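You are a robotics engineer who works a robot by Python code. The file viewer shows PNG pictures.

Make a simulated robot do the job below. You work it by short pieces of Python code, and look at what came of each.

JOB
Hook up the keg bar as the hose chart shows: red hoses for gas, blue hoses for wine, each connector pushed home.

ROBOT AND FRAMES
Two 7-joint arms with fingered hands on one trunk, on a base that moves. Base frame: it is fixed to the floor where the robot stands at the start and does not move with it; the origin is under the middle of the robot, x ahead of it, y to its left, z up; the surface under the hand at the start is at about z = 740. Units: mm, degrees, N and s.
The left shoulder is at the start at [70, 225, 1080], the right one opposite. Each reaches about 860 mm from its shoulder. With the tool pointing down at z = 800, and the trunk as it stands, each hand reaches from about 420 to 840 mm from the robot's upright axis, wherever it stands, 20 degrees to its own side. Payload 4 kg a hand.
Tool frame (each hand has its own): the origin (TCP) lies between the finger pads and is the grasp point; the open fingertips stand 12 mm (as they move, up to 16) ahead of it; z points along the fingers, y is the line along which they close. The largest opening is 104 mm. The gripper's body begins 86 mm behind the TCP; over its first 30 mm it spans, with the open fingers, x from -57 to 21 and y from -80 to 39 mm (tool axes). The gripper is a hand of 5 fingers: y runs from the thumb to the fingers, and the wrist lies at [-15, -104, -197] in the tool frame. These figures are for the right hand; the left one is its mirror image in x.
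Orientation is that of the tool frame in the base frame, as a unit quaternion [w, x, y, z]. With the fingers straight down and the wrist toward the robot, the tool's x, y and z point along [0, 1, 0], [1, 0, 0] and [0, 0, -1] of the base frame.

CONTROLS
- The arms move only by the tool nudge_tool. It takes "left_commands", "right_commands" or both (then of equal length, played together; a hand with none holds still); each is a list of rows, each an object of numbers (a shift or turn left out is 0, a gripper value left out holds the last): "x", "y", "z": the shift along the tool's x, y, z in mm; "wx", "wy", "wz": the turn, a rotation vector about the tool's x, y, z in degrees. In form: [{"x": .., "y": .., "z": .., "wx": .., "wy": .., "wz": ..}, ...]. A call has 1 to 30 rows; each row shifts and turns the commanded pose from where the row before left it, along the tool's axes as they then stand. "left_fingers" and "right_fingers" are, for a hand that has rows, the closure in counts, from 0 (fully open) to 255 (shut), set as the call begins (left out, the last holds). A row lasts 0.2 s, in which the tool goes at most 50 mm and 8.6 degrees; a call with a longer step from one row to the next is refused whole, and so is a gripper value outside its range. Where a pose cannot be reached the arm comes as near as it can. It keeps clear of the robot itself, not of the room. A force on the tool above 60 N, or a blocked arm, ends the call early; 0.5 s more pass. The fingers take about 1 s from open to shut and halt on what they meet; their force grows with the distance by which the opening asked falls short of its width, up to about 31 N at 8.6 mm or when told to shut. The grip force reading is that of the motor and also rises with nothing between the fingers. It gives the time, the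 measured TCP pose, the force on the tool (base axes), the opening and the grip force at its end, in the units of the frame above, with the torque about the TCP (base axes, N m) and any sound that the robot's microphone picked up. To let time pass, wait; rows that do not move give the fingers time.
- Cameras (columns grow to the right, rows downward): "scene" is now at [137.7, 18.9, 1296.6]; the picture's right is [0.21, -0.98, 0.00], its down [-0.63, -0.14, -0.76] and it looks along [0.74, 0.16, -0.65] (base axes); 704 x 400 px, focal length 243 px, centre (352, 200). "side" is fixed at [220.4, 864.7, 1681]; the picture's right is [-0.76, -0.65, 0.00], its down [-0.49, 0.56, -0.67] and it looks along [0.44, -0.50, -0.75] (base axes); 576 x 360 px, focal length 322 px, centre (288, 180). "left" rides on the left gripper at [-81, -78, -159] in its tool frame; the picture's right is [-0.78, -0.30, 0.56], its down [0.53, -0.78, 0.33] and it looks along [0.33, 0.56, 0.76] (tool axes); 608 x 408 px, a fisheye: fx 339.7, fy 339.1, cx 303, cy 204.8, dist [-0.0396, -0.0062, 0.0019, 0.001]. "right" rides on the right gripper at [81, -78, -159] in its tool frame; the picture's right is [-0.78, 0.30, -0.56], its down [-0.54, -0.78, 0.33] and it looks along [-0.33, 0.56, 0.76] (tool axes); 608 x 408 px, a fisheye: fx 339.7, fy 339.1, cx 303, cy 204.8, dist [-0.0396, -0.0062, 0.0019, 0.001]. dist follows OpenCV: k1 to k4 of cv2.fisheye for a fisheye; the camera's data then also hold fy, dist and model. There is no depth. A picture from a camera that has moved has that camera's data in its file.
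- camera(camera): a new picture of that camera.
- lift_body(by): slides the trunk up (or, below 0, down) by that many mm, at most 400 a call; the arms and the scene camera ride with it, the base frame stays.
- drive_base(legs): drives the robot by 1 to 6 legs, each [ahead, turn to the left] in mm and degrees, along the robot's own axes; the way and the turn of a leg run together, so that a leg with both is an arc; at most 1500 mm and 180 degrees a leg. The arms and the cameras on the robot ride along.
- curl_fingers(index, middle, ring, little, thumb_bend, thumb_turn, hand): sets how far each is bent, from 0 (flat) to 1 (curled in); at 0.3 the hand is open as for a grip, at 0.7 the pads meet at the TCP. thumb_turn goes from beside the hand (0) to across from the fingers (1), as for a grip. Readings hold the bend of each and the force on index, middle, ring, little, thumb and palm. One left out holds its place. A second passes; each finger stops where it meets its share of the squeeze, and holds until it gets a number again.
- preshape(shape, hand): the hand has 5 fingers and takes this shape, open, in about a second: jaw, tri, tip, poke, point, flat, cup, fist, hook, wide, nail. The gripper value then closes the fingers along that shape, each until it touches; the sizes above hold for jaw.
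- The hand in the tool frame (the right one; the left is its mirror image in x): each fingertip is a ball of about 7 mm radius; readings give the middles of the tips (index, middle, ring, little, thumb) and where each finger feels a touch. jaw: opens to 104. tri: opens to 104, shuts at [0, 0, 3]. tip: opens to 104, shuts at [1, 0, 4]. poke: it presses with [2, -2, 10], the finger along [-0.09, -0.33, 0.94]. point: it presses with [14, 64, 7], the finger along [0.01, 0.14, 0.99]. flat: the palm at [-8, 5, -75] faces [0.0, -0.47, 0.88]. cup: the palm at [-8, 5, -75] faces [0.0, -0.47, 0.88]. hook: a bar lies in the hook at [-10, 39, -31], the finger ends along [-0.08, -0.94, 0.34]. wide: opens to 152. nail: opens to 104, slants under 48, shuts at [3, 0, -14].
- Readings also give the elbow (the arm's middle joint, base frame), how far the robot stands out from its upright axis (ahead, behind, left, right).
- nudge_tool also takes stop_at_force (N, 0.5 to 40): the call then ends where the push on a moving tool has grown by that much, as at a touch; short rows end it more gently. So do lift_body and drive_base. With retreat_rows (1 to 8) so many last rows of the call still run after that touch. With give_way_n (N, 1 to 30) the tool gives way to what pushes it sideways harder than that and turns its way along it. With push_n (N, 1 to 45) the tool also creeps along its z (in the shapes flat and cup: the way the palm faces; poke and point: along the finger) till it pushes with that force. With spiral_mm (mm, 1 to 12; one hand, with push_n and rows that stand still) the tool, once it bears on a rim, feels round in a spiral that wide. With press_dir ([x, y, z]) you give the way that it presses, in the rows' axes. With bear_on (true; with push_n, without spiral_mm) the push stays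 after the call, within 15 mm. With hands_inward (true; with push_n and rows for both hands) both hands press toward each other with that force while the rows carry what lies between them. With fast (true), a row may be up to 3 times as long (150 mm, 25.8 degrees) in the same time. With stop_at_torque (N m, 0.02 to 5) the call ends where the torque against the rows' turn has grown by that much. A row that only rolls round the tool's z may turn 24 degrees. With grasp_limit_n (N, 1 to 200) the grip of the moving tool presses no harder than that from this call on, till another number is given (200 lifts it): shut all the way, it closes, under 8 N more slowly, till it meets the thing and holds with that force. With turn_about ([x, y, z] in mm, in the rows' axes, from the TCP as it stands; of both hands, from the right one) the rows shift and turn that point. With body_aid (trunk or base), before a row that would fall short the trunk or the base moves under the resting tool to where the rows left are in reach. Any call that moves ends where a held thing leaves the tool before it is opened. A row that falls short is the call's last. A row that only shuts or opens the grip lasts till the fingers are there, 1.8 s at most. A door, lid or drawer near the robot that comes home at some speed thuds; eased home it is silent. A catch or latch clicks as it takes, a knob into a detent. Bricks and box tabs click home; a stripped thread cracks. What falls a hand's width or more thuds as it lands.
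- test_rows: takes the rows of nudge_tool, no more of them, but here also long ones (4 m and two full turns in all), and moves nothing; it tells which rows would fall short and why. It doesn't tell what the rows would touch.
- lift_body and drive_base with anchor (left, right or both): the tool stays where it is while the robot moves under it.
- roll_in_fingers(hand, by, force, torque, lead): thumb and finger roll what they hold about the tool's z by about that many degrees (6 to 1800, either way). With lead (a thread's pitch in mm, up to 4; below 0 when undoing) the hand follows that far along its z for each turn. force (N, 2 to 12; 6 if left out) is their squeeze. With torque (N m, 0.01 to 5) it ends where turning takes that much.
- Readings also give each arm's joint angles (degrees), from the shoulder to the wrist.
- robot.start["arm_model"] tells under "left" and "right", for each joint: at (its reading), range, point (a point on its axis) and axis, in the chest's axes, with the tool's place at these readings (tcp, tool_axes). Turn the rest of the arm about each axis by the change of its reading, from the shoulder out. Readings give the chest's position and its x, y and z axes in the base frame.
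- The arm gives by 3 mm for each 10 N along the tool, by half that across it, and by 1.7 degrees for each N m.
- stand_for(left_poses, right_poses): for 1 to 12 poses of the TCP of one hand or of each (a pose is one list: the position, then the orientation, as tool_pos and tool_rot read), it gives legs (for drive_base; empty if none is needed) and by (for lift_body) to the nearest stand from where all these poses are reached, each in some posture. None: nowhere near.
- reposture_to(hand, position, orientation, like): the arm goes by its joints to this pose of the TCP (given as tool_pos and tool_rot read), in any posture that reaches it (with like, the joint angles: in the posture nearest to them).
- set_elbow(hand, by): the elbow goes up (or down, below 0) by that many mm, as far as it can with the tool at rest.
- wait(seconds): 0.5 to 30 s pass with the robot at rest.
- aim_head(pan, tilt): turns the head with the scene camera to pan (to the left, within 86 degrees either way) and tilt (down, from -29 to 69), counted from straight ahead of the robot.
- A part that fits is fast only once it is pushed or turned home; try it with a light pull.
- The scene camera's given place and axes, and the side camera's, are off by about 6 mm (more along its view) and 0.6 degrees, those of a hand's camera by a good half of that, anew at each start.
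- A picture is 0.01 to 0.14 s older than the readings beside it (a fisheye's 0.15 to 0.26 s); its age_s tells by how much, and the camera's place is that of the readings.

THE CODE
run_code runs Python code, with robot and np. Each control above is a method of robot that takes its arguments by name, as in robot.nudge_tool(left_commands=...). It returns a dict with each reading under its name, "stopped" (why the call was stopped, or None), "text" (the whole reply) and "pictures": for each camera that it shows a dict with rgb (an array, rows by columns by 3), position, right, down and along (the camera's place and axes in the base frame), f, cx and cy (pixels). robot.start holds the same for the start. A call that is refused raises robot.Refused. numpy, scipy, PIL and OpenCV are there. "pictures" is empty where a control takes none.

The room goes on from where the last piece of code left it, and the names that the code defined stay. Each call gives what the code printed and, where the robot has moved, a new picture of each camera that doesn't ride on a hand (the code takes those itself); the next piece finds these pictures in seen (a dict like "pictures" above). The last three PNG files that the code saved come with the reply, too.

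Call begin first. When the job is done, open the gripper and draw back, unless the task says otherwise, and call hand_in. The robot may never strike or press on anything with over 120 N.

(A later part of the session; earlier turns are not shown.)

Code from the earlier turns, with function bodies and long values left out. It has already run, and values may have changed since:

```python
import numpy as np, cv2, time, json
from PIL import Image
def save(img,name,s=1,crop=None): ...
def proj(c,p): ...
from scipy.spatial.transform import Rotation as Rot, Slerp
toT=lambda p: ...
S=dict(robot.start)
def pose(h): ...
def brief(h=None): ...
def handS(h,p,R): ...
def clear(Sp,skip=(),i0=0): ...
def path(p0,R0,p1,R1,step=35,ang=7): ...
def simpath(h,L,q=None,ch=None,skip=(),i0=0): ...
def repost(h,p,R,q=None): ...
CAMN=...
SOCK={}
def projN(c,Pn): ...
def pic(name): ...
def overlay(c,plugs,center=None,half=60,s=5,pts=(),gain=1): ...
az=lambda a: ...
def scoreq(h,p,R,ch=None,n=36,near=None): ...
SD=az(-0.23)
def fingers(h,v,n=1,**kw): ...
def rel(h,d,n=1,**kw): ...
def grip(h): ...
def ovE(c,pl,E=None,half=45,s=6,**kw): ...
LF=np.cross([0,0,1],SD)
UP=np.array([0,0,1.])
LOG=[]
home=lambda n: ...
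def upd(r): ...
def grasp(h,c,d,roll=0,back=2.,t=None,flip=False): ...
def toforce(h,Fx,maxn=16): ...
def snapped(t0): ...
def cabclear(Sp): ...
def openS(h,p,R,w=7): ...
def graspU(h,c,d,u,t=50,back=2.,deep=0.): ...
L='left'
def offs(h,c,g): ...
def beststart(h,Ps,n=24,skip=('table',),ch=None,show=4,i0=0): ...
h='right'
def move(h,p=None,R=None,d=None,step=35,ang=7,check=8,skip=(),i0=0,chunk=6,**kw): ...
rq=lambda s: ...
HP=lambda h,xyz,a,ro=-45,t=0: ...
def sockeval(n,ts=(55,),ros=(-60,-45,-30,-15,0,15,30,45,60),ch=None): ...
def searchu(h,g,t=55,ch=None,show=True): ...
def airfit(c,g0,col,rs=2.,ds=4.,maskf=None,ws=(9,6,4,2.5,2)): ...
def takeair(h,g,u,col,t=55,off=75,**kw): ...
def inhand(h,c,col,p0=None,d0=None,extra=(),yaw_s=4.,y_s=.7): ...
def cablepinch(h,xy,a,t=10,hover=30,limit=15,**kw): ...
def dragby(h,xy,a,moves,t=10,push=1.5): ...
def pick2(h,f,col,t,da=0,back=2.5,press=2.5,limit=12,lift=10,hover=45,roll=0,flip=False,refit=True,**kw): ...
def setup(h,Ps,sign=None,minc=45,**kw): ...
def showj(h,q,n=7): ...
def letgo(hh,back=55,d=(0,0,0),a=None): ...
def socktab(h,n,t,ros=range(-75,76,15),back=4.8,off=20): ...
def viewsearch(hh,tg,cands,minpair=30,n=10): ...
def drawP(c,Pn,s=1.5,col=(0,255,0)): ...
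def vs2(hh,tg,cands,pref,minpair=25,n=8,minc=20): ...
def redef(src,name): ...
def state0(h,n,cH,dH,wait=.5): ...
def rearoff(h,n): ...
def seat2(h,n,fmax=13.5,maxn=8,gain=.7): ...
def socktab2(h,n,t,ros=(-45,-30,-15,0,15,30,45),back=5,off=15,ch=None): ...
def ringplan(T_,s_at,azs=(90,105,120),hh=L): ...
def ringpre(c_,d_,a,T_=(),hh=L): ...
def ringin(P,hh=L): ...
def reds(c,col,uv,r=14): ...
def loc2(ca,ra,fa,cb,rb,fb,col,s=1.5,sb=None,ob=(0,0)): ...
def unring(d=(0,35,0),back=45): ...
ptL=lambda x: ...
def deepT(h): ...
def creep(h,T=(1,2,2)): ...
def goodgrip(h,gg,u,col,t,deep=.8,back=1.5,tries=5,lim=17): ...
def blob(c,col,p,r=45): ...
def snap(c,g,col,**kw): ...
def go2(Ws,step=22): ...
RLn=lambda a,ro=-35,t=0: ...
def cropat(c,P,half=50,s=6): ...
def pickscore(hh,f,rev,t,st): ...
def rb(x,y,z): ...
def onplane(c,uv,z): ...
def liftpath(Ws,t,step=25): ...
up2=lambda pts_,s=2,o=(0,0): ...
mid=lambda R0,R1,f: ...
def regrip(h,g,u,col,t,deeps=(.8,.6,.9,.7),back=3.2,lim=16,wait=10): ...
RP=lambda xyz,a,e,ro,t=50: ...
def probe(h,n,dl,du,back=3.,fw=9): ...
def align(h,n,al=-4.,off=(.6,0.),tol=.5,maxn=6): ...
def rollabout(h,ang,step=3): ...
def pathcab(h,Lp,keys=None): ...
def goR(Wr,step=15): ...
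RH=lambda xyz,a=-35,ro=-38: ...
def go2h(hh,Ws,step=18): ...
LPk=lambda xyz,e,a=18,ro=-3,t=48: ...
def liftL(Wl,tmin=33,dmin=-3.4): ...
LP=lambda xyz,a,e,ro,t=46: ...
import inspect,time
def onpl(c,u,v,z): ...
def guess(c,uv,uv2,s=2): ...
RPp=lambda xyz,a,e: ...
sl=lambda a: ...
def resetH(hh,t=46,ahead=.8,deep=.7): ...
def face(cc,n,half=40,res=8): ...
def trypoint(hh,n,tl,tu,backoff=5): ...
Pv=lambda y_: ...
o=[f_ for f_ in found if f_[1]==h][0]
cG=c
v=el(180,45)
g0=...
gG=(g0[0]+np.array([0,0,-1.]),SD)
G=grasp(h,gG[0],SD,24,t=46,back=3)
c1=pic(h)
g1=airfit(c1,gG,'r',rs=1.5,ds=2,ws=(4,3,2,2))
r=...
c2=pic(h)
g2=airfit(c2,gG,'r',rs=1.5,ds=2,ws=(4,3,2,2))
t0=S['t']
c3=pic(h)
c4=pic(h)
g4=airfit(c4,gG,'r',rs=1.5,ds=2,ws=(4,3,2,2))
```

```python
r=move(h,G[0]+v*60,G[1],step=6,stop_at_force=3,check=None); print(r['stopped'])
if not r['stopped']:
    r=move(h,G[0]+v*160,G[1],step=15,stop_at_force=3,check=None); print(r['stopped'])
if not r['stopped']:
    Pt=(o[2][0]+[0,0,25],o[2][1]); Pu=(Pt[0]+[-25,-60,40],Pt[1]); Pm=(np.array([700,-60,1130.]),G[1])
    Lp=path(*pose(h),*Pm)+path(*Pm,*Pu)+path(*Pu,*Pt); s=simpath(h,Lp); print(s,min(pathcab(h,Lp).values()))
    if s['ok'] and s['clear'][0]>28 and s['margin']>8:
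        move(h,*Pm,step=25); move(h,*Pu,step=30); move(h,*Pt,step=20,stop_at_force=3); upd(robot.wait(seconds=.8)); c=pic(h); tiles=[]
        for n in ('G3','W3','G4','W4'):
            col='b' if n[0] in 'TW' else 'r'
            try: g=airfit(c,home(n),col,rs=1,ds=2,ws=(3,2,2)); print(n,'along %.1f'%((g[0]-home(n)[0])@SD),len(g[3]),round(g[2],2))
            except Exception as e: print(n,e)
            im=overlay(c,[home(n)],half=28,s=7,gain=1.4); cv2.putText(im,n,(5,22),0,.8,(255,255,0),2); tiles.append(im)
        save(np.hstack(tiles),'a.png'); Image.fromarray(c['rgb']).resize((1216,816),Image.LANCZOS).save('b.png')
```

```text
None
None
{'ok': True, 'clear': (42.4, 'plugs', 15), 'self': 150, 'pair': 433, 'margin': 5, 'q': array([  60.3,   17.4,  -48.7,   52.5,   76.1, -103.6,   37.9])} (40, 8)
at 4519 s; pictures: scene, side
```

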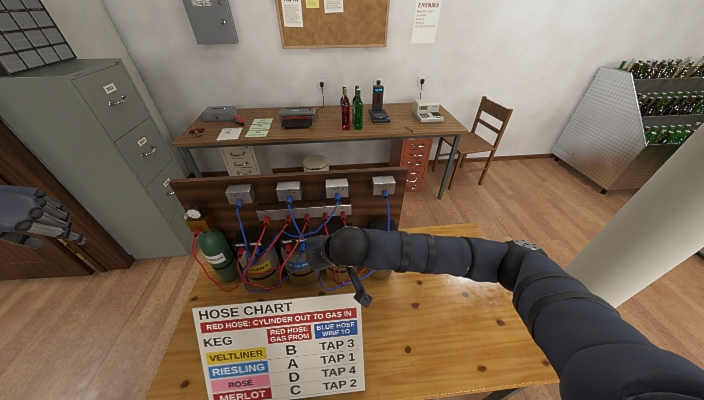

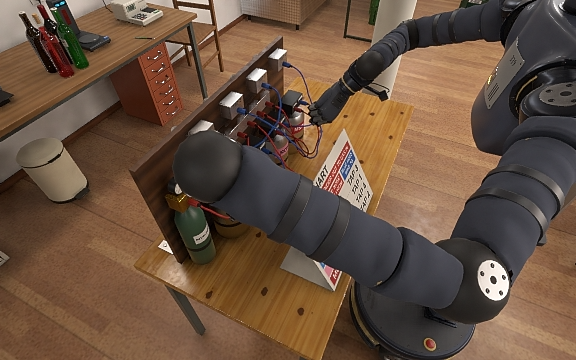

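```python
move(h,*Pm,step=25); r=upd(robot.set_elbow(hand=h,by=70)); print(np.round(S['right_joint angles']))
Lp=path(*pose(h),*Pu)+path(*Pu,*Pt); s=simpath(h,Lp); print(s,min(pathcab(h,Lp).values()))
if s['ok'] and s['clear'][0]>28 and s['margin']>6:
    move(h,*Pu,step=30); move(h,*Pt,step=20,stop_at_force=3); upd(robot.wait(seconds=.8)); c=pic(h); tiles=[]
    for n in ('G3','W3','G4','W4'):
        col='b' if n[0] in 'TW' else 'r'
        try: g=airfit(c,home(n),col,rs=1,ds=2,ws=(3,2,2)); print(n,'along %.1f'%((g[0]-home(n)[0])@SD),len(g[3]),round(g[2],2))
        except Exception as e: print(n,e)
        im=overlay(c,[home(n)],half=28,s=7,gain=1.4); cv2.putText(im,n,(5,22),0,.8,(255,255,0),2); tiles.append(im)
    save(np.hstack(tiles),'a.png'); Image.fromarray(c['rgb']).resize((1216,816),Image.LANCZOS).save('b.png')
```

```text
[ 80.  42. -93. 123.  42. -66. -19.]
{'ok': True, 'clear': (42.4, 'plugs', 15), 'self': 170, 'pair': 457, 'margin': 20, 'q': array([ 70.5,  22.1, -76. ,  51.4,  99.4, -91.7,  37.6])} (40, 8)
G3 along 2.0 60 0.3
W3 along 1.8 32 0.24
G4 along 2.2 56 0.25
W4 along 0.9 52 0.38
at 4532 s; pictures: scene, side, a.png, b.png
```

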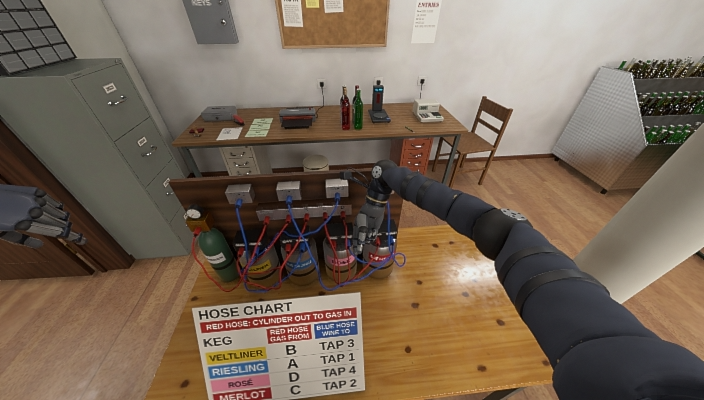

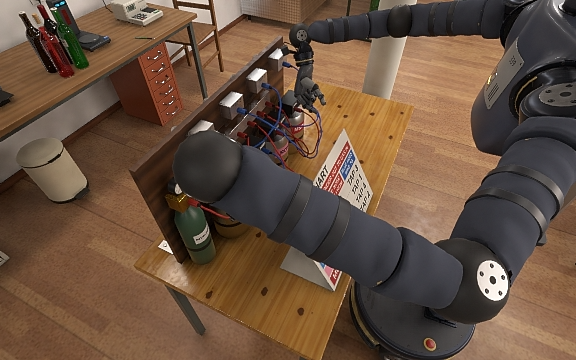

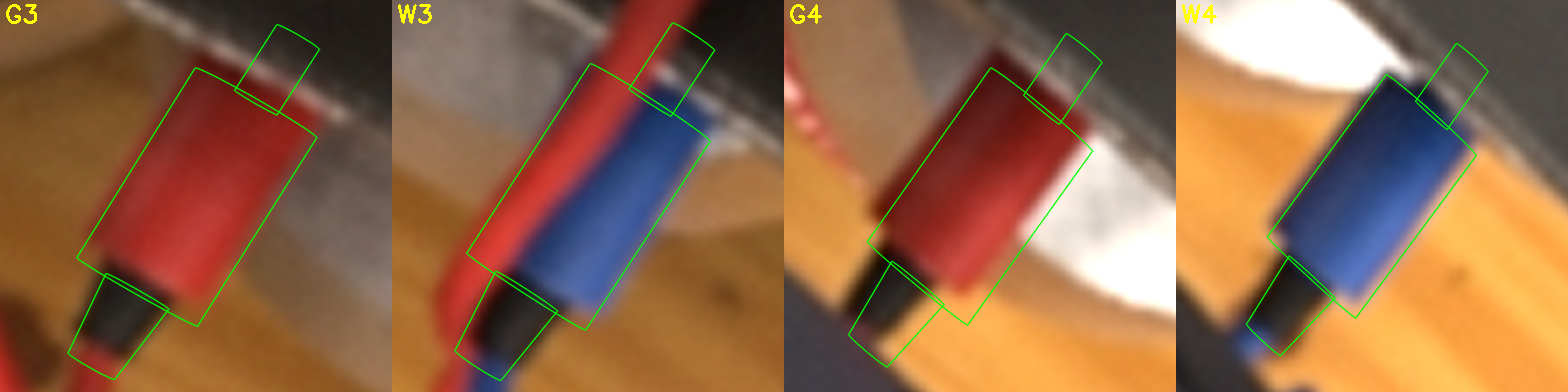

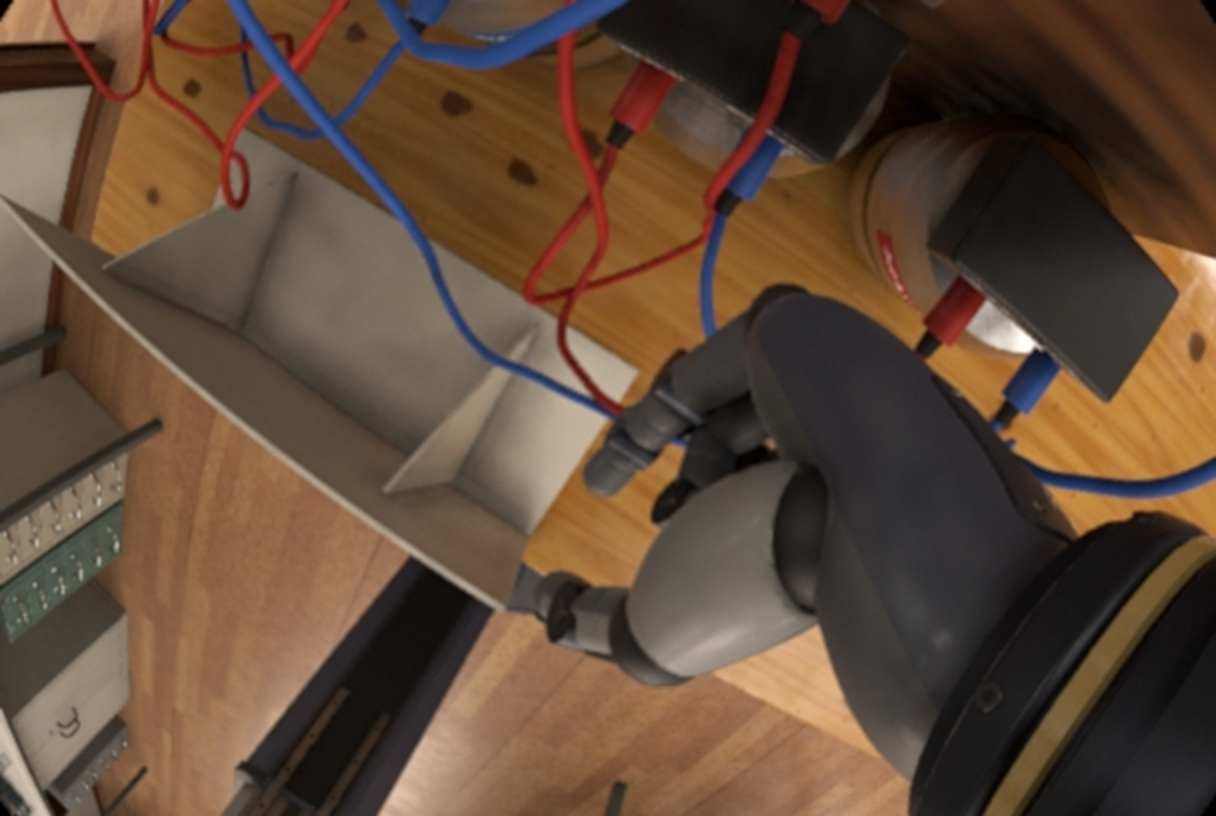

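```python
def strip(cc,n,z=None,res=12):
    xs=np.linspace(12,-42,54*res); ys=np.linspace(14,-14,28*res); X,Y=np.meshgrid(xs,ys,indexing='ij')
    P=SOCK[n]+X[...,None]*SD+Y[...,None]*LF; uv=np.array(projN(cc,P.reshape(-1,3))).reshape(len(xs),len(ys),2).astype(np.float32)
    im=np.clip(cv2.remap(cc['rgb'],uv[...,0],uv[...,1],cv2.INTER_CUBIC)*1.4,0,255).astype(np.uint8); cv2.putText(im,n,(5,22),0,.8,(255,255,0),2); return im
tiles=[strip(cG,'G3'),strip(c,'G3')]
P2=(Pt[0]+[0,-110,0],Pt[1]); Lp=path(*pose(h),*P2); s=simpath(h,Lp); print(s,min(pathcab(h,Lp).values()))
if s['ok'] and s['clear'][0]>25 and s['margin']>6 and min(pathcab(h,Lp).values())[0]>10:
    move(h,*P2,step=20,stop_at_force=3); upd(robot.wait(seconds=.8)); c5=pic(h)
else: c5=c
for n in ('G4','W4'):
    g=airfit(c5,home(n),'b' if n[0] in 'TW' else 'r',rs=1,ds=2,ws=(3,2,2)); print(n,'along %.1f'%((g[0]-home(n)[0])@SD),len(g[3]),round(g[2],2)); tiles.append(strip(c5,n))
save(np.hstack(tiles),'a.png')
```

```text
{'ok': True, 'clear': (30.7, 'plugs', 15), 'self': 176, 'pair': 541, 'margin': 19, 'q': array([ 69.8,  33.7, -74.2,  53.2,  99.7, -95.8,  28.6])} (5, 4)
G4 along 2.2 56 0.25
W4 along 0.9 52 0.38
at 4532 s; pictures: a.png
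```

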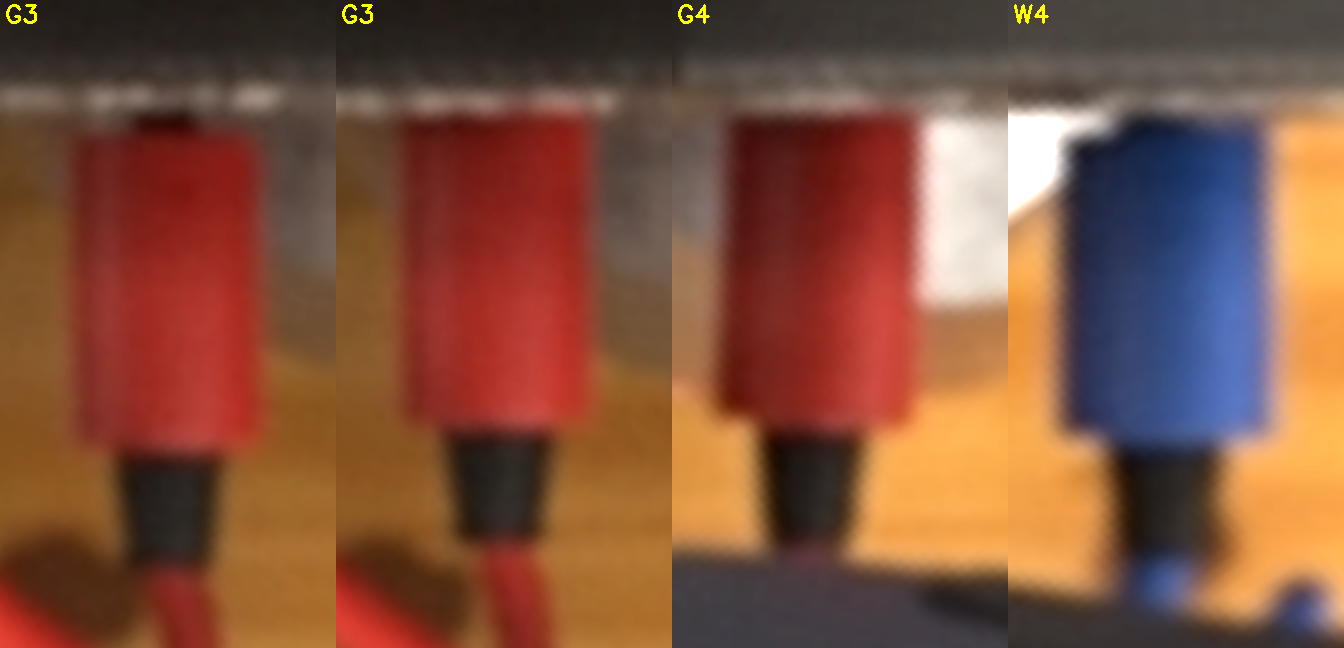

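```python
Rt=Pt[1]; RtL=np.diag([1,-1,1.])@Rt@np.diag([-1,1,1.])
def topP(hh,cam): 
    R=Rt if hh==h else RtL; return np.array(cam,float)-R@CAMN[hh][0],R
print(c['position'])
for hh,cam in [(h,(895,-70,1320)),(h,(895,80,1320)),(h,(835,150,1235)),(L,(835,215,1235)),(L,(895,215,1320)),(L,(872,360,1270))]:
    P=topP(hh,cam); sc_,q=scoreq(hh,*P,n=14,near=np.array(S[hh+'_joint angles'])); A=handS(hh,*P)
    print(hh,cam,P[0].round(),clear(A),min(cabclear(A).values()),round(sc_),None if q is None else q.round())
```

```text
[ 831.2  -43.1 1223.8]
right (895, -70, 1320) [ 790.  -90. 1157.] (37.8, 'plugs', 7) (43, 7) -99 None
right (895, 80, 1320) [ 790.   60. 1157.] (38.3, 'plugs', 7) (34, 7) -99 None
right (835, 150, 1235) [ 730.  130. 1072.] (48.0, 'plugs', 14) (8, 4) -99 None
left (835, 215, 1235) [ 730.  235. 1072.] (37.8, 'plugs', 15) (24, 14) 22 [  85.   14. -119.   25.  136.  -93.    8.]
left (895, 215, 1320) [ 790.  235. 1157.] (32.7, 'plugs', 6) (15, 6) -99 None
left (872, 360, 1270) [ 767.  380. 1107.] (42.9, 'cyl', 4) (96, 3) -99 None
at 4532 s; pictures: none, as the robot has not moved
```

```python
need=['T1','T2','T3','T4','OUT','IN','A','B','C','D','G1','W1','G2','W2']
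cand=[]; rs_=np.random.RandomState(5); tt=time.time()
for hh in (h,L):
    base=[graspU(hh,(0,0,0),(0,0,-1.),az(a*(1 if hh==L else -1)),t=t)[1] for a in (60,80,100,120,140) for t in (30,50,70,90)]+[Rt if hh==h else RtL]*4
    for k in range(9000):
        R=Rot.from_rotvec(rs_.normal(0,.28,3)).as_matrix()@base[rs_.randint(len(base))]
        cam=np.array([rs_.uniform(800,905),rs_.uniform(-380,120) if hh==h else rs_.uniform(60,620),rs_.uniform(1120,1340)])
        C=R@CAMN[hh][1]; vis=[]; P=(cam-R@CAMN[hh][0],R); A=None
        for n in need:
            tg=home(n)[0]; v_=C.T@(tg-cam); d=np.linalg.norm(v_); w=(tg-cam)/d
            if v_[2]/d<.7 or d>330 or abs((SOCK[n]-cam)[0])/d>.24: continue
            uv=np.array([303,205])+340*np.arccos(v_[2]/d)*v_[:2]/np.linalg.norm(v_[:2])
            if not(30<uv[0]<580 and 30<uv[1]<380): continue
            if A is None: A=openS(hh,*P,w=12)
            B=A[:18]; s_=(B[:,:3]-cam)@w
            if (np.linalg.norm(B[:,:3]-cam-s_[:,None]*w,axis=1)-B[:,3]).min()>10: vis.append(n)
        if vis and clear(A)[0]>28 and min(v_[0] for v_ in cabclear(A).values())>22: cand.append([hh,P,cam,vis])
print(len(cand),time.time()-tt)
cand.sort(key=lambda o:-len(o[3])); left=set(need); chosen=[]; bad=set()
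while left and time.time()-tt<150:
    order=sorted(range(len(cand)),key=lambda i:-len(left&set(cand[i][3]))); got=None
    for i in order:
        if not left&set(cand[i][3]) or time.time()-tt>150: break
        if i in bad: continue
        hh,P=cand[i][:2]; sc_,q=scoreq(hh,*P,n=8,near=np.array(S[hh+'_joint angles']))
        if sc_>14: got=i; break
        bad.add(i)
    if got is None: break
    chosen.append(cand[got]+[q]); left-=set(cand[got][3]); print(hh,P[0].round(),cand[got][2].round(),cand[got][3],round(sc_),q.round())
print(left)
```

```text
914 19.13465404510498
right [ 774.  122. 1177.] [ 882.   96. 1337.] ['T1', 'T2', 'T3', 'IN', 'A', 'B', 'C', 'D'] 23 [ 80.  -0. -64.  34.  93. -91.  66.]
left [ 706.  209. 1055.] [ 815.  220. 1215.] ['G1', 'W1', 'G2', 'W2'] 35 [ 80.  33. -97.  61. 113. -80.  52.]
left [ 780.   33. 1142.] [ 891.   88. 1292.] ['T2', 'T3', 'T4', 'A', 'B', 'C', 'D'] 25 [ 83.   4. -93.  27. 129. -86.  46.]
left [ 748.  250. 1105.] [ 830.  289. 1277.] ['OUT', 'B', 'G1', 'W1'] 42 [ 86.  41. -98.  65. 115. -73.  59.]
set()
at 4532 s; pictures: none, as the robot has not moved
```

```python
def goview(hh,way):
    Lp=[]; a=pose(hh)
    for b in way: Lp+=path(*a,*b); a=b
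    s=simpath(hh,Lp); cb=min(pathcab(hh,Lp).values()); print(s,cb)
    if not(s['ok'] and s['clear'][0]>24 and s['margin']>6 and s['pair']>40 and cb[0]>8): return None
    for b in way:
        r=move(hh,*b,step=25,stop_at_force=4 if b is way[-1] else None) if b is way[-1] else move(hh,*b,step=30)
        if r['stopped']: print(r['stopped']); return None
    upd(robot.wait(seconds=.8)); return pic(hh)
def strip2(cc,n,res=8):
    w=home(n)[0]-cc['position']; w=w-SD*(w@SD); w/=np.linalg.norm(w); s_=np.cross(w,SD)
    xs=np.linspace(12,-42,54*res); ys=np.linspace(-15,15,30*res); X,Y=np.meshgrid(xs,ys,indexing='ij')
    P=SOCK[n]+X[...,None]*SD+Y[...,None]*s_; uv=np.array(projN(cc,P.reshape(-1,3))).reshape(len(xs),len(ys),2).astype(np.float32)
    im=np.clip(cv2.remap(cc['rgb'],uv[...,0],uv[...,1],cv2.INTER_CUBIC)*1.4,0,255).astype(np.uint8); cv2.putText(im,n,(5,22),0,.8,(255,255,0),2); return im
def report(cc,names,fn='a.png'):
    tiles=[]
    for n in names:
        g=airfit(cc,home(n),'b' if n[0] in 'TW' else 'r',rs=1,ds=2,ws=(3,2,2)); print(n,'along %.1f'%((g[0]-home(n)[0])@SD),len(g[3]),round(g[2],2)); tiles.append(strip2(cc,n))
    save(np.hstack(tiles),fn)
Pc=chosen[0][1]
cv1=goview(h,[((Pt[0]+[0,0,70]),Pt[1]),(Pc[0]+[-35,-80,0],Pc[1]),Pc])
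if cv1: report(cv1,chosen[0][3]); Image.fromarray(cv1['rgb']).resize((1216,816),Image.LANCZOS).save('b.png')
```

```text
{'ok': True, 'clear': (57.0, 'plugs', 3), 'self': 146, 'pair': 361, 'margin': 17, 'q': array([ 82.7,   0.5, -71.8,  34.3, 100.9, -88.3,  65.5])} (56, 4)
T1 along 2.3 55 0.2
T2 along 1.8 71 0.29
T3 along 2.1 52 0.33
IN along 2.1 49 0.23
A along 0.0 0 9.0
B along 2.1 53 0.29
C along 1.7 53 0.39
D along 1.4 46 0.4
at 4539 s; pictures: scene, side, a.png, b.png
```

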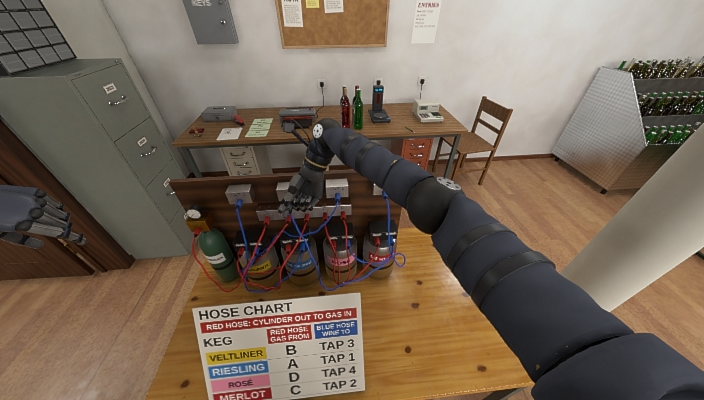

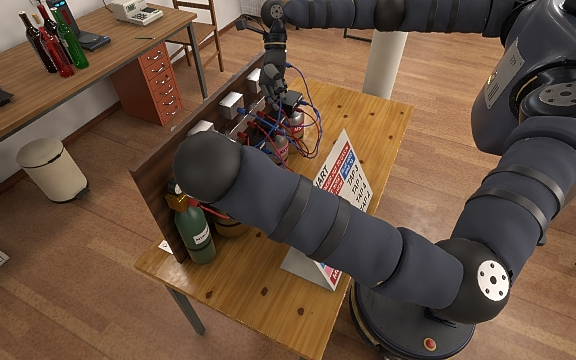

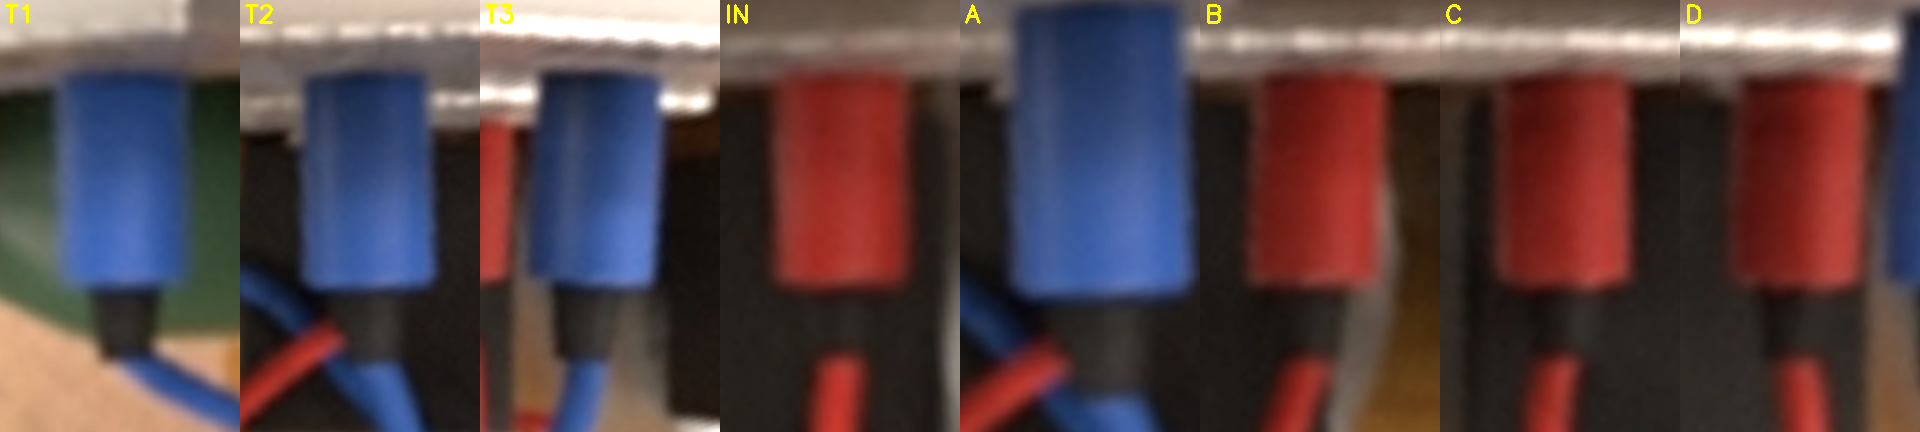

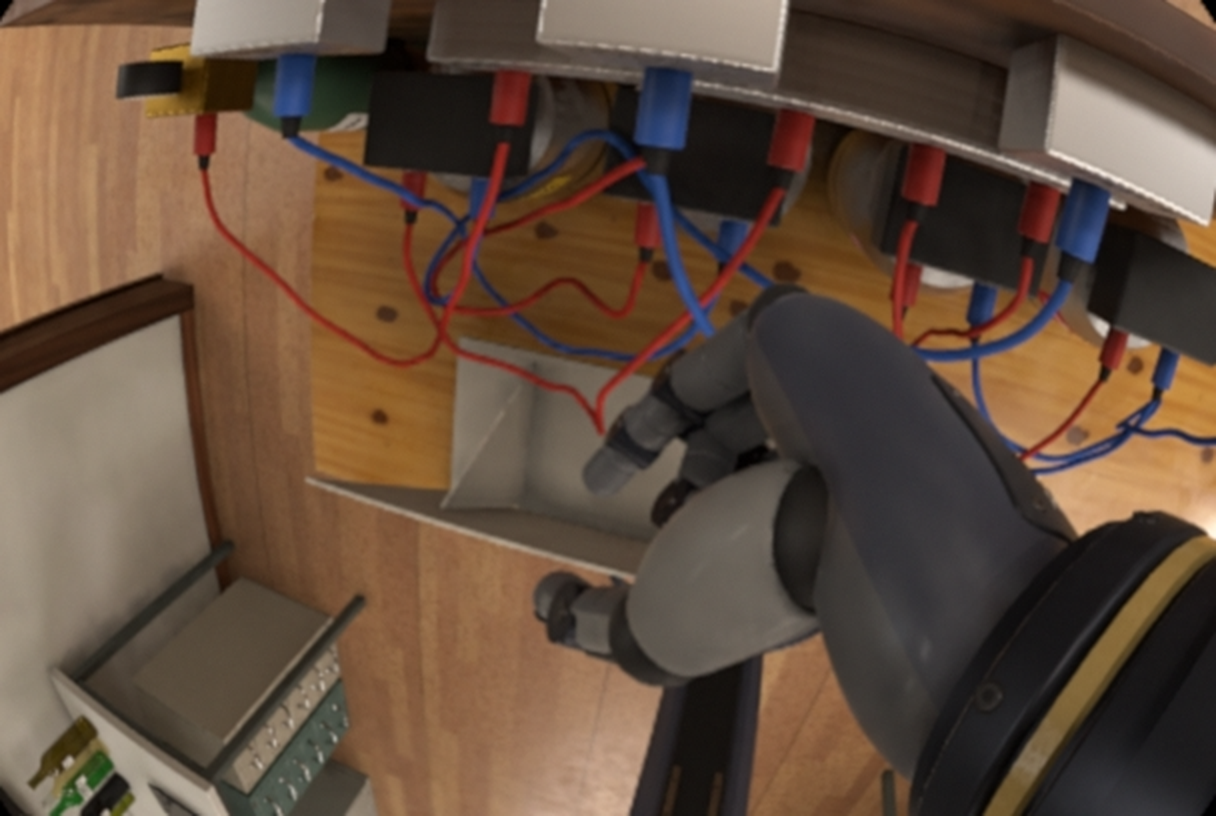

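```python
t1=strip2(cv1,'OUT')
cv2_=goview(h,[(Pc[0]+[0,-70,0],Pc[1])])
cv3=goview(h,[(Pc[0]+[-5,-190,0],Pc[1])])
tiles=[t1]
for cc,names in ((cv2_,['A','B','IN']),(cv3,['T4','T3','D','C'])):
    if cc is None: continue
    for n in names:
        g=airfit(cc,home(n),'b' if n[0] in 'TW' else 'r',rs=1,ds=2,ws=(3,2,2)); print(n,'along %.1f'%((g[0]-home(n)[0])@SD),len(g[3]),round(g[2],2)); tiles.append(strip2(cc,n))
save(np.hstack(tiles),'a.png')
```

```text
{'ok': True, 'clear': (62.1, 'taps', 4), 'self': 155, 'pair': 392, 'margin': 25, 'q': array([ 80.4,  12.3, -70.8,  46.7, 101.3, -89.9,  66.3])} (58, 6)
{'ok': True, 'clear': (54.3, 'plugs', 3), 'self': 170, 'pair': 451, 'margin': 21, 'q': array([ 79.2,  28.6, -70.7,  56.6, 104.8, -93.6,  61.2])} (51, 3)
A along 1.7 30 0.19
B along 1.2 51 0.29
IN along 1.8 45 0.29
T4 along 1.6 71 0.24
T3 along 1.9 53 0.28
D along 1.4 52 0.27
C along 2.0 28 0.26
at 4549 s; pictures: scene, side, a.png
```

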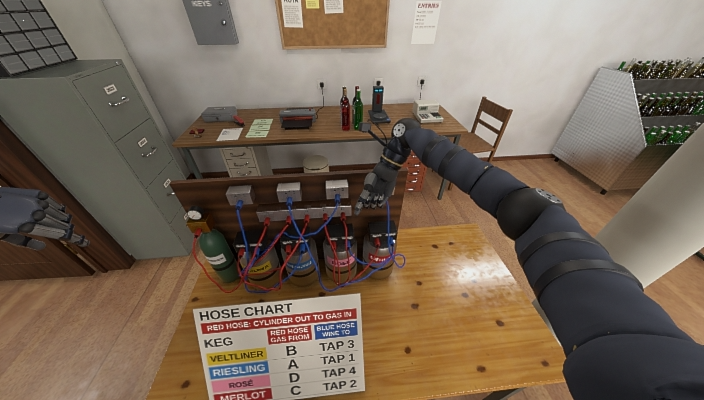

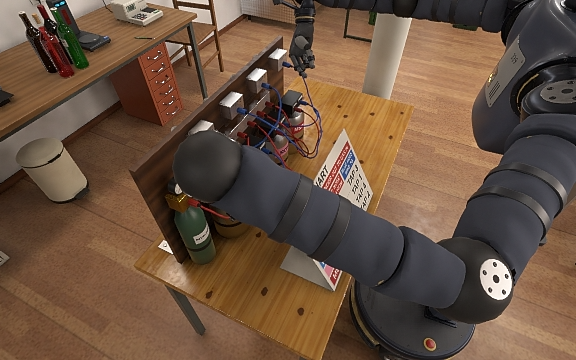

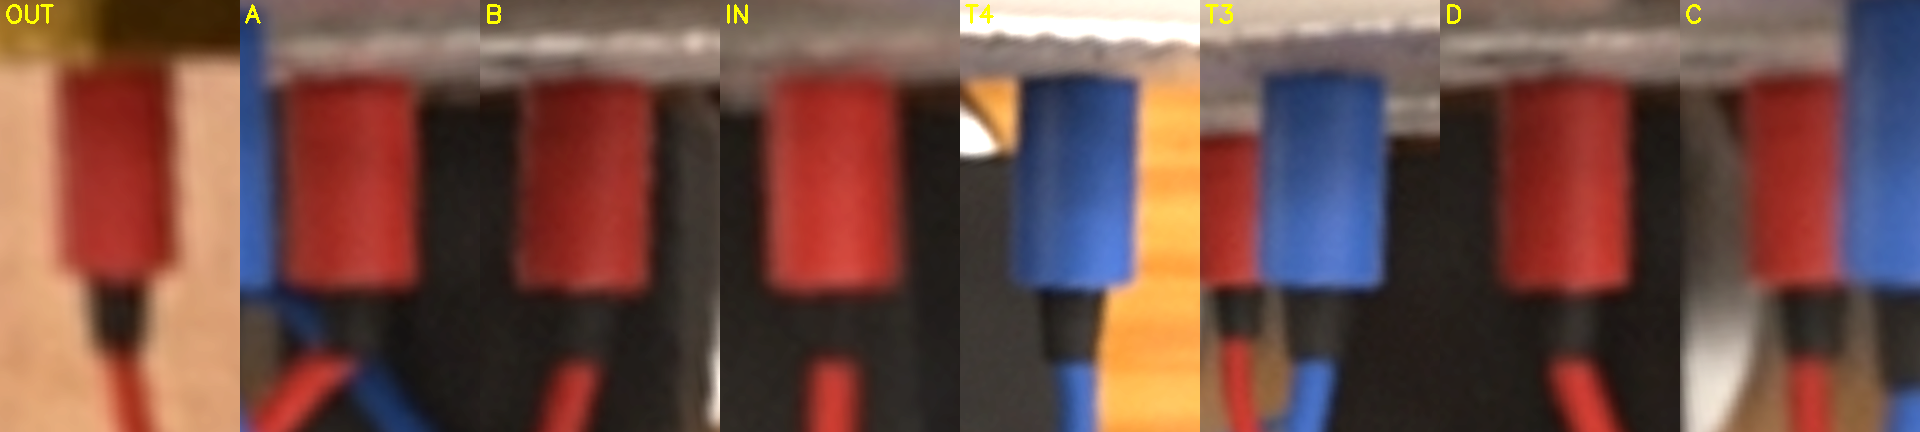

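```python
p_,R_=pose(h); move(h,p_+[-70,-200,10],R_)
P2=chosen[1][1]; P4=chosen[3][1]
cl2=goview(L,[(P4[0]+[-50,120,90],P4[1]),P4])
cl3=goview(L,[(P2[0]+[0,0,25],P2[1]),P2]) if cl2 else None
tiles=[]
for cc,names in ((cl2,['OUT','G1','W1']),(cl3,['G1','W1','G2','W2'])):
    if cc is None: continue
    for n in names:
        g=airfit(cc,home(n),'b' if n[0] in 'TW' else 'r',rs=1,ds=2,ws=(3,2,2)); print(n,'along %.1f'%((g[0]-home(n)[0])@SD),len(g[3]),round(g[2],2)); tiles.append(strip2(cc,n))
if tiles: save(np.hstack(tiles),'a.png')
if cl3: Image.fromarray(cl3['rgb']).resize((1216,816),Image.LANCZOS).save('b.png')
```

```text
{'ok': True, 'clear': (55.3, 'plugs', 4), 'self': 196, 'pair': 497, 'margin': 15, 'q': array([ 66.7,  37.7, -61. ,  64.3,  89.9, -87.7,  62.3])} (48, 4)
{'ok': True, 'clear': (62.6, 'plugs', 4), 'self': 180, 'pair': 462, 'margin': 19, 'q': array([ 64.3,  30.9, -64.4,  60.9,  89.2, -93.7,  54. ])} (52, 4)
OUT along 0.4 41 0.18
G1 along 3.1 50 0.22
W1 along 3.0 49 0.34
G1 along -0.9 34 0.17
W1 along 2.4 59 0.29
G2 along 1.9 60 0.25
W2 along -2.0 35 0.33
at 4569 s; pictures: scene, side, a.png, b.png
```

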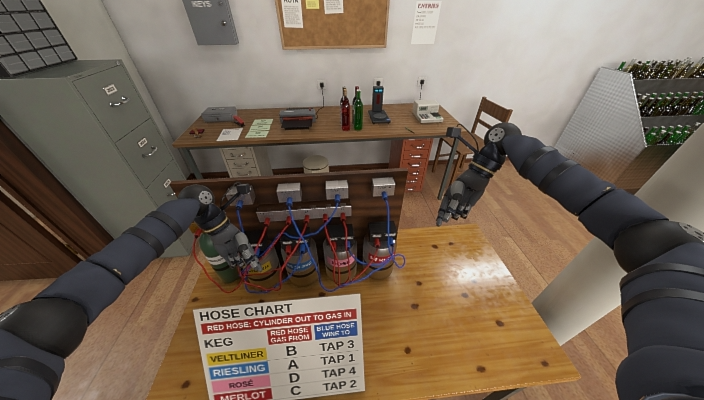

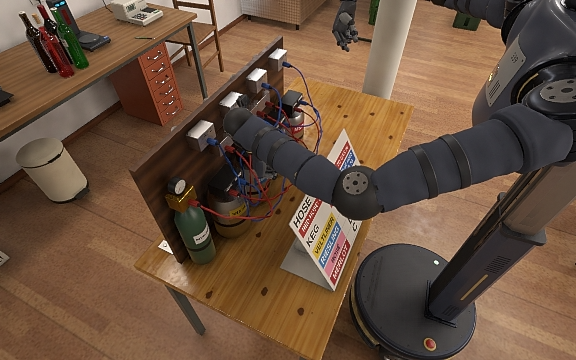

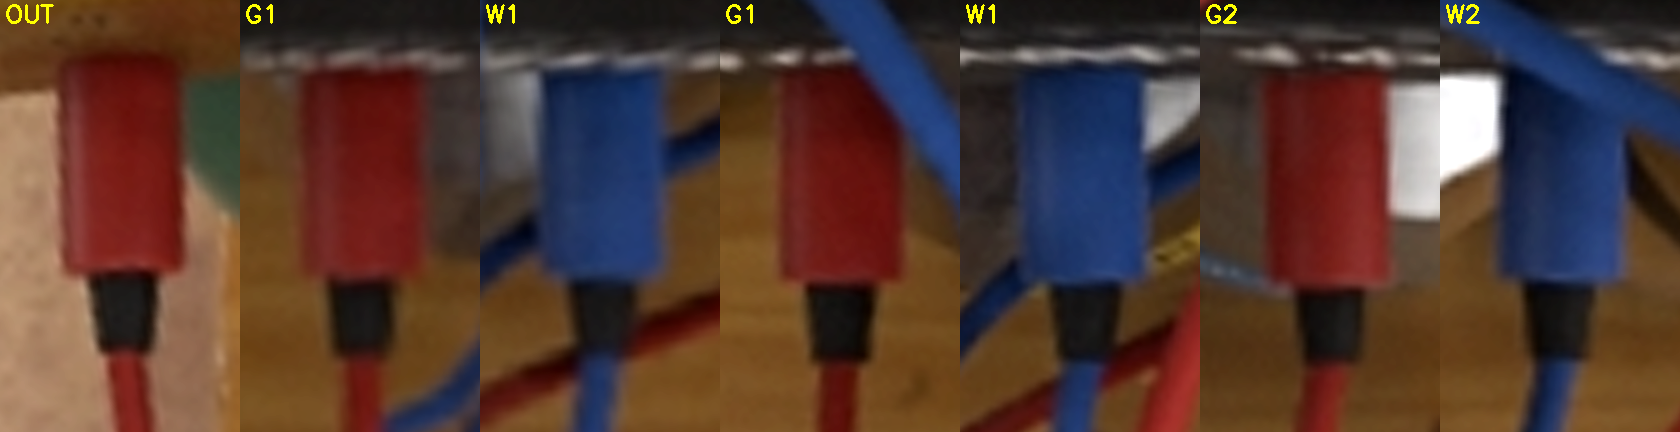

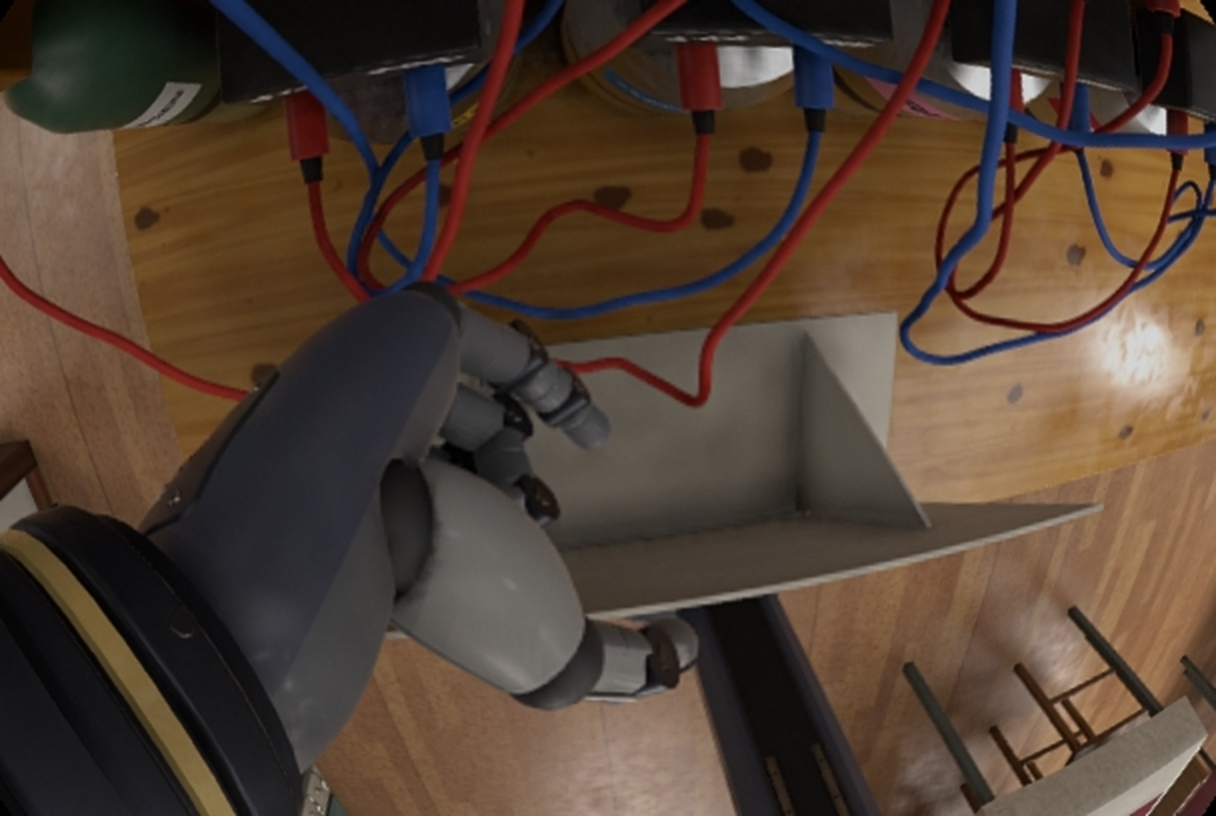

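```python
move(L,P2[0]+[0,0,60],P2[1])
cl4=goview(L,[(P4[0]+[10,40,20],P4[1]),(P4[0]+[48,70,0],P4[1])])
if cl4: print(cl4['position'],proj(cl4,home('OUT')[0])); save(np.hstack([strip2(cl4,'OUT',12),strip2(cl4,'G1',12)]),'a.png')
p_,R_=pose(L); Pk=(p_+[-130,60,130],R_); s=simpath(L,path(p_,R_,*Pk)); print(s)
if s['ok'] and s['margin']>5: move(L,*Pk)
G=grasp(h,home('W4')[0]-SD*1.2-UP*1.5,SD,-45,t=42,back=3); v=np.array([-.3,-.7,.65]); v/=np.linalg.norm(v)
Ps=[(G[0]+v*170,G[1]),(G[0]+v*60,G[1]),G]; out=beststart(h,Ps,show=4,i0=2)
print(simpath(h,path(*pose(h),*Ps[0])),min(pathcab(h,path(*pose(h),*Ps[0])).values()))
```

```text
{'ok': True, 'clear': (44.7, 'cyl', 4), 'self': 183, 'pair': 482, 'margin': 18, 'q': array([ 75.1,  27.1, -60.5,  28.8,  87.3, -91.5,  39.5])} (55, 4)
[ 878.1  359.6 1280.8] [168.9 114.8]
{'ok': True, 'clear': (66.4, 'cyl', 4), 'self': 196, 'pair': 577, 'margin': 11, 'q': array([  72.9,   58. ,  -53.7,   75.1,   99.1, -104.1,   59.8])}
12.5 [ 41.  67. -69.  69.  13.  58.  25.] (13.2, 'plugs', 2) mg 44 self 178 [ 41.  41. -71.  46.  11.  57.  18.] ((118.2, 'board', 0), 230, 624)
12.5 [  62.   67. -101.   69.   30.   61.   16.] (13.2, 'plugs', 2) mg 44 self 188 [ 53.  41. -99.  46.  36.  60.   9.] ((113.1, 'board', 2), 230, 624)
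12.5 [  80.   64. -130.   69.   46.   67.    8.] (13.2, 'plugs', 2) mg 18 self 190 [  62.   39. -124.   46.   57.   66.    2.] ((102.3, 'board', 2), 230, 624)
12.5 [  15.   31.   17.   69.  113.  -78. -115.] (13.2, 'plugs', 2) mg 38 self 95 [  25.   17.    8.   46.  108.  -72. -134.] ((91.3, 'plugs', 7), 143, 560)
{'ok': True, 'clear': (133.8, 'heads', 0), 'self': 214, 'pair': 627, 'margin': 6, 'q': array([  16.3,   54.6,  -21.7,   68.5,  156.9,  -59.7, -133.9])} (123, 0)
at 4576 s; pictures: scene, side, a.png
```

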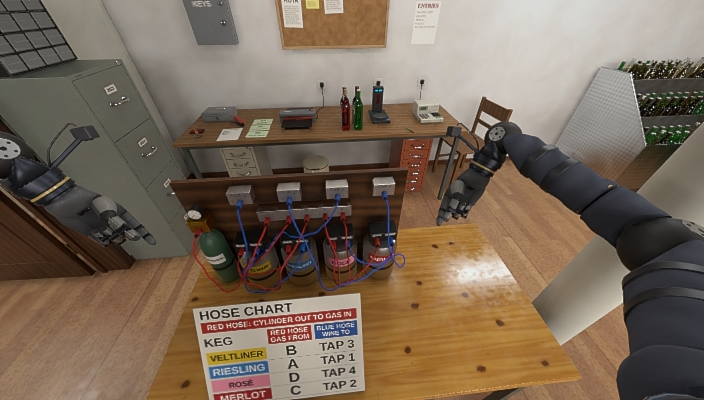

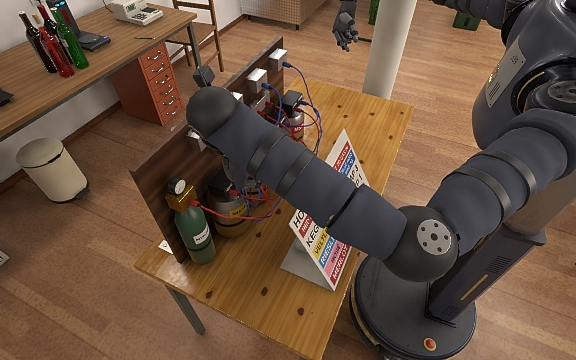

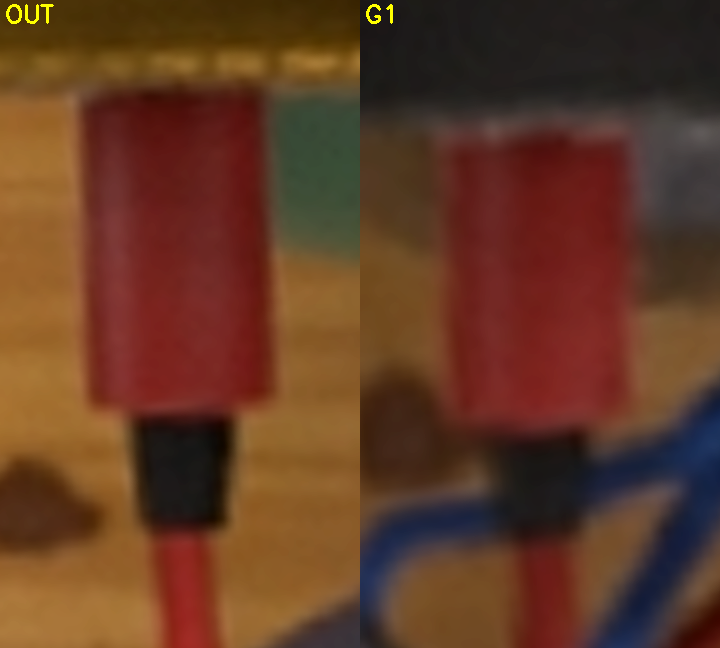

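```python
repost(h,*Ps[0],out[0][1]); brief()
s=simpath(h,path(*pose(h),*Ps[1])+path(*Ps[1],*G),i0=2); print(s)
if s['ok'] and s['margin']>10:
    fingers(h,190,2); r=move(h,*Ps[1],step=12,stop_at_force=3); print(r['stopped'])
    upd(robot.wait(seconds=.7)); c=pic(h); Image.fromarray(c['rgb']).resize((1216,816),Image.LANCZOS).save('a.png')
    g0=(home('W4')[0]-SD*1.2,SD); g=airfit(c,g0,'b',rs=1.5,ds=2,ws=(5,3,2,2)); print(g[0]-g0[0],g[1],g[2],len(g[3])); save(ovE(c,g[:2],g[3],half=60,s=6),'b.png')
```

```text
left p [ 667.9  379.4 1232.7] F [-0.1 -0.7 -0.2] gap 59.3 ff [0.0, 0.0, 0.0, 0.1, 0.0, 0.0] q [73, 58, -55, 75, 99, -104, 60] el [ 384.  517. 1329.]
right p [ 773.2 -314.1 1072. ] F [ 0.2  0.8 -0.3] gap 26.0 ff [0.1, 0.0, 0.0, 0.0, 0.1, 0.0] q [41, 67, -70, 69, 14, 58, 25] el [ 387. -503. 1270.]
{'ok': True, 'clear': (13.1, 'plugs', 2), 'self': 178, 'pair': 599, 'margin': 45, 'q': array([ 41.4,  40.8, -71.6,  46.5,  11.2,  56.9,  18. ])}
None
[-0.6  0.6 -0.3] [ 1. -0. -0.] 0.309339107983693 58
at 4587 s; pictures: scene, side, a.png, b.png
```

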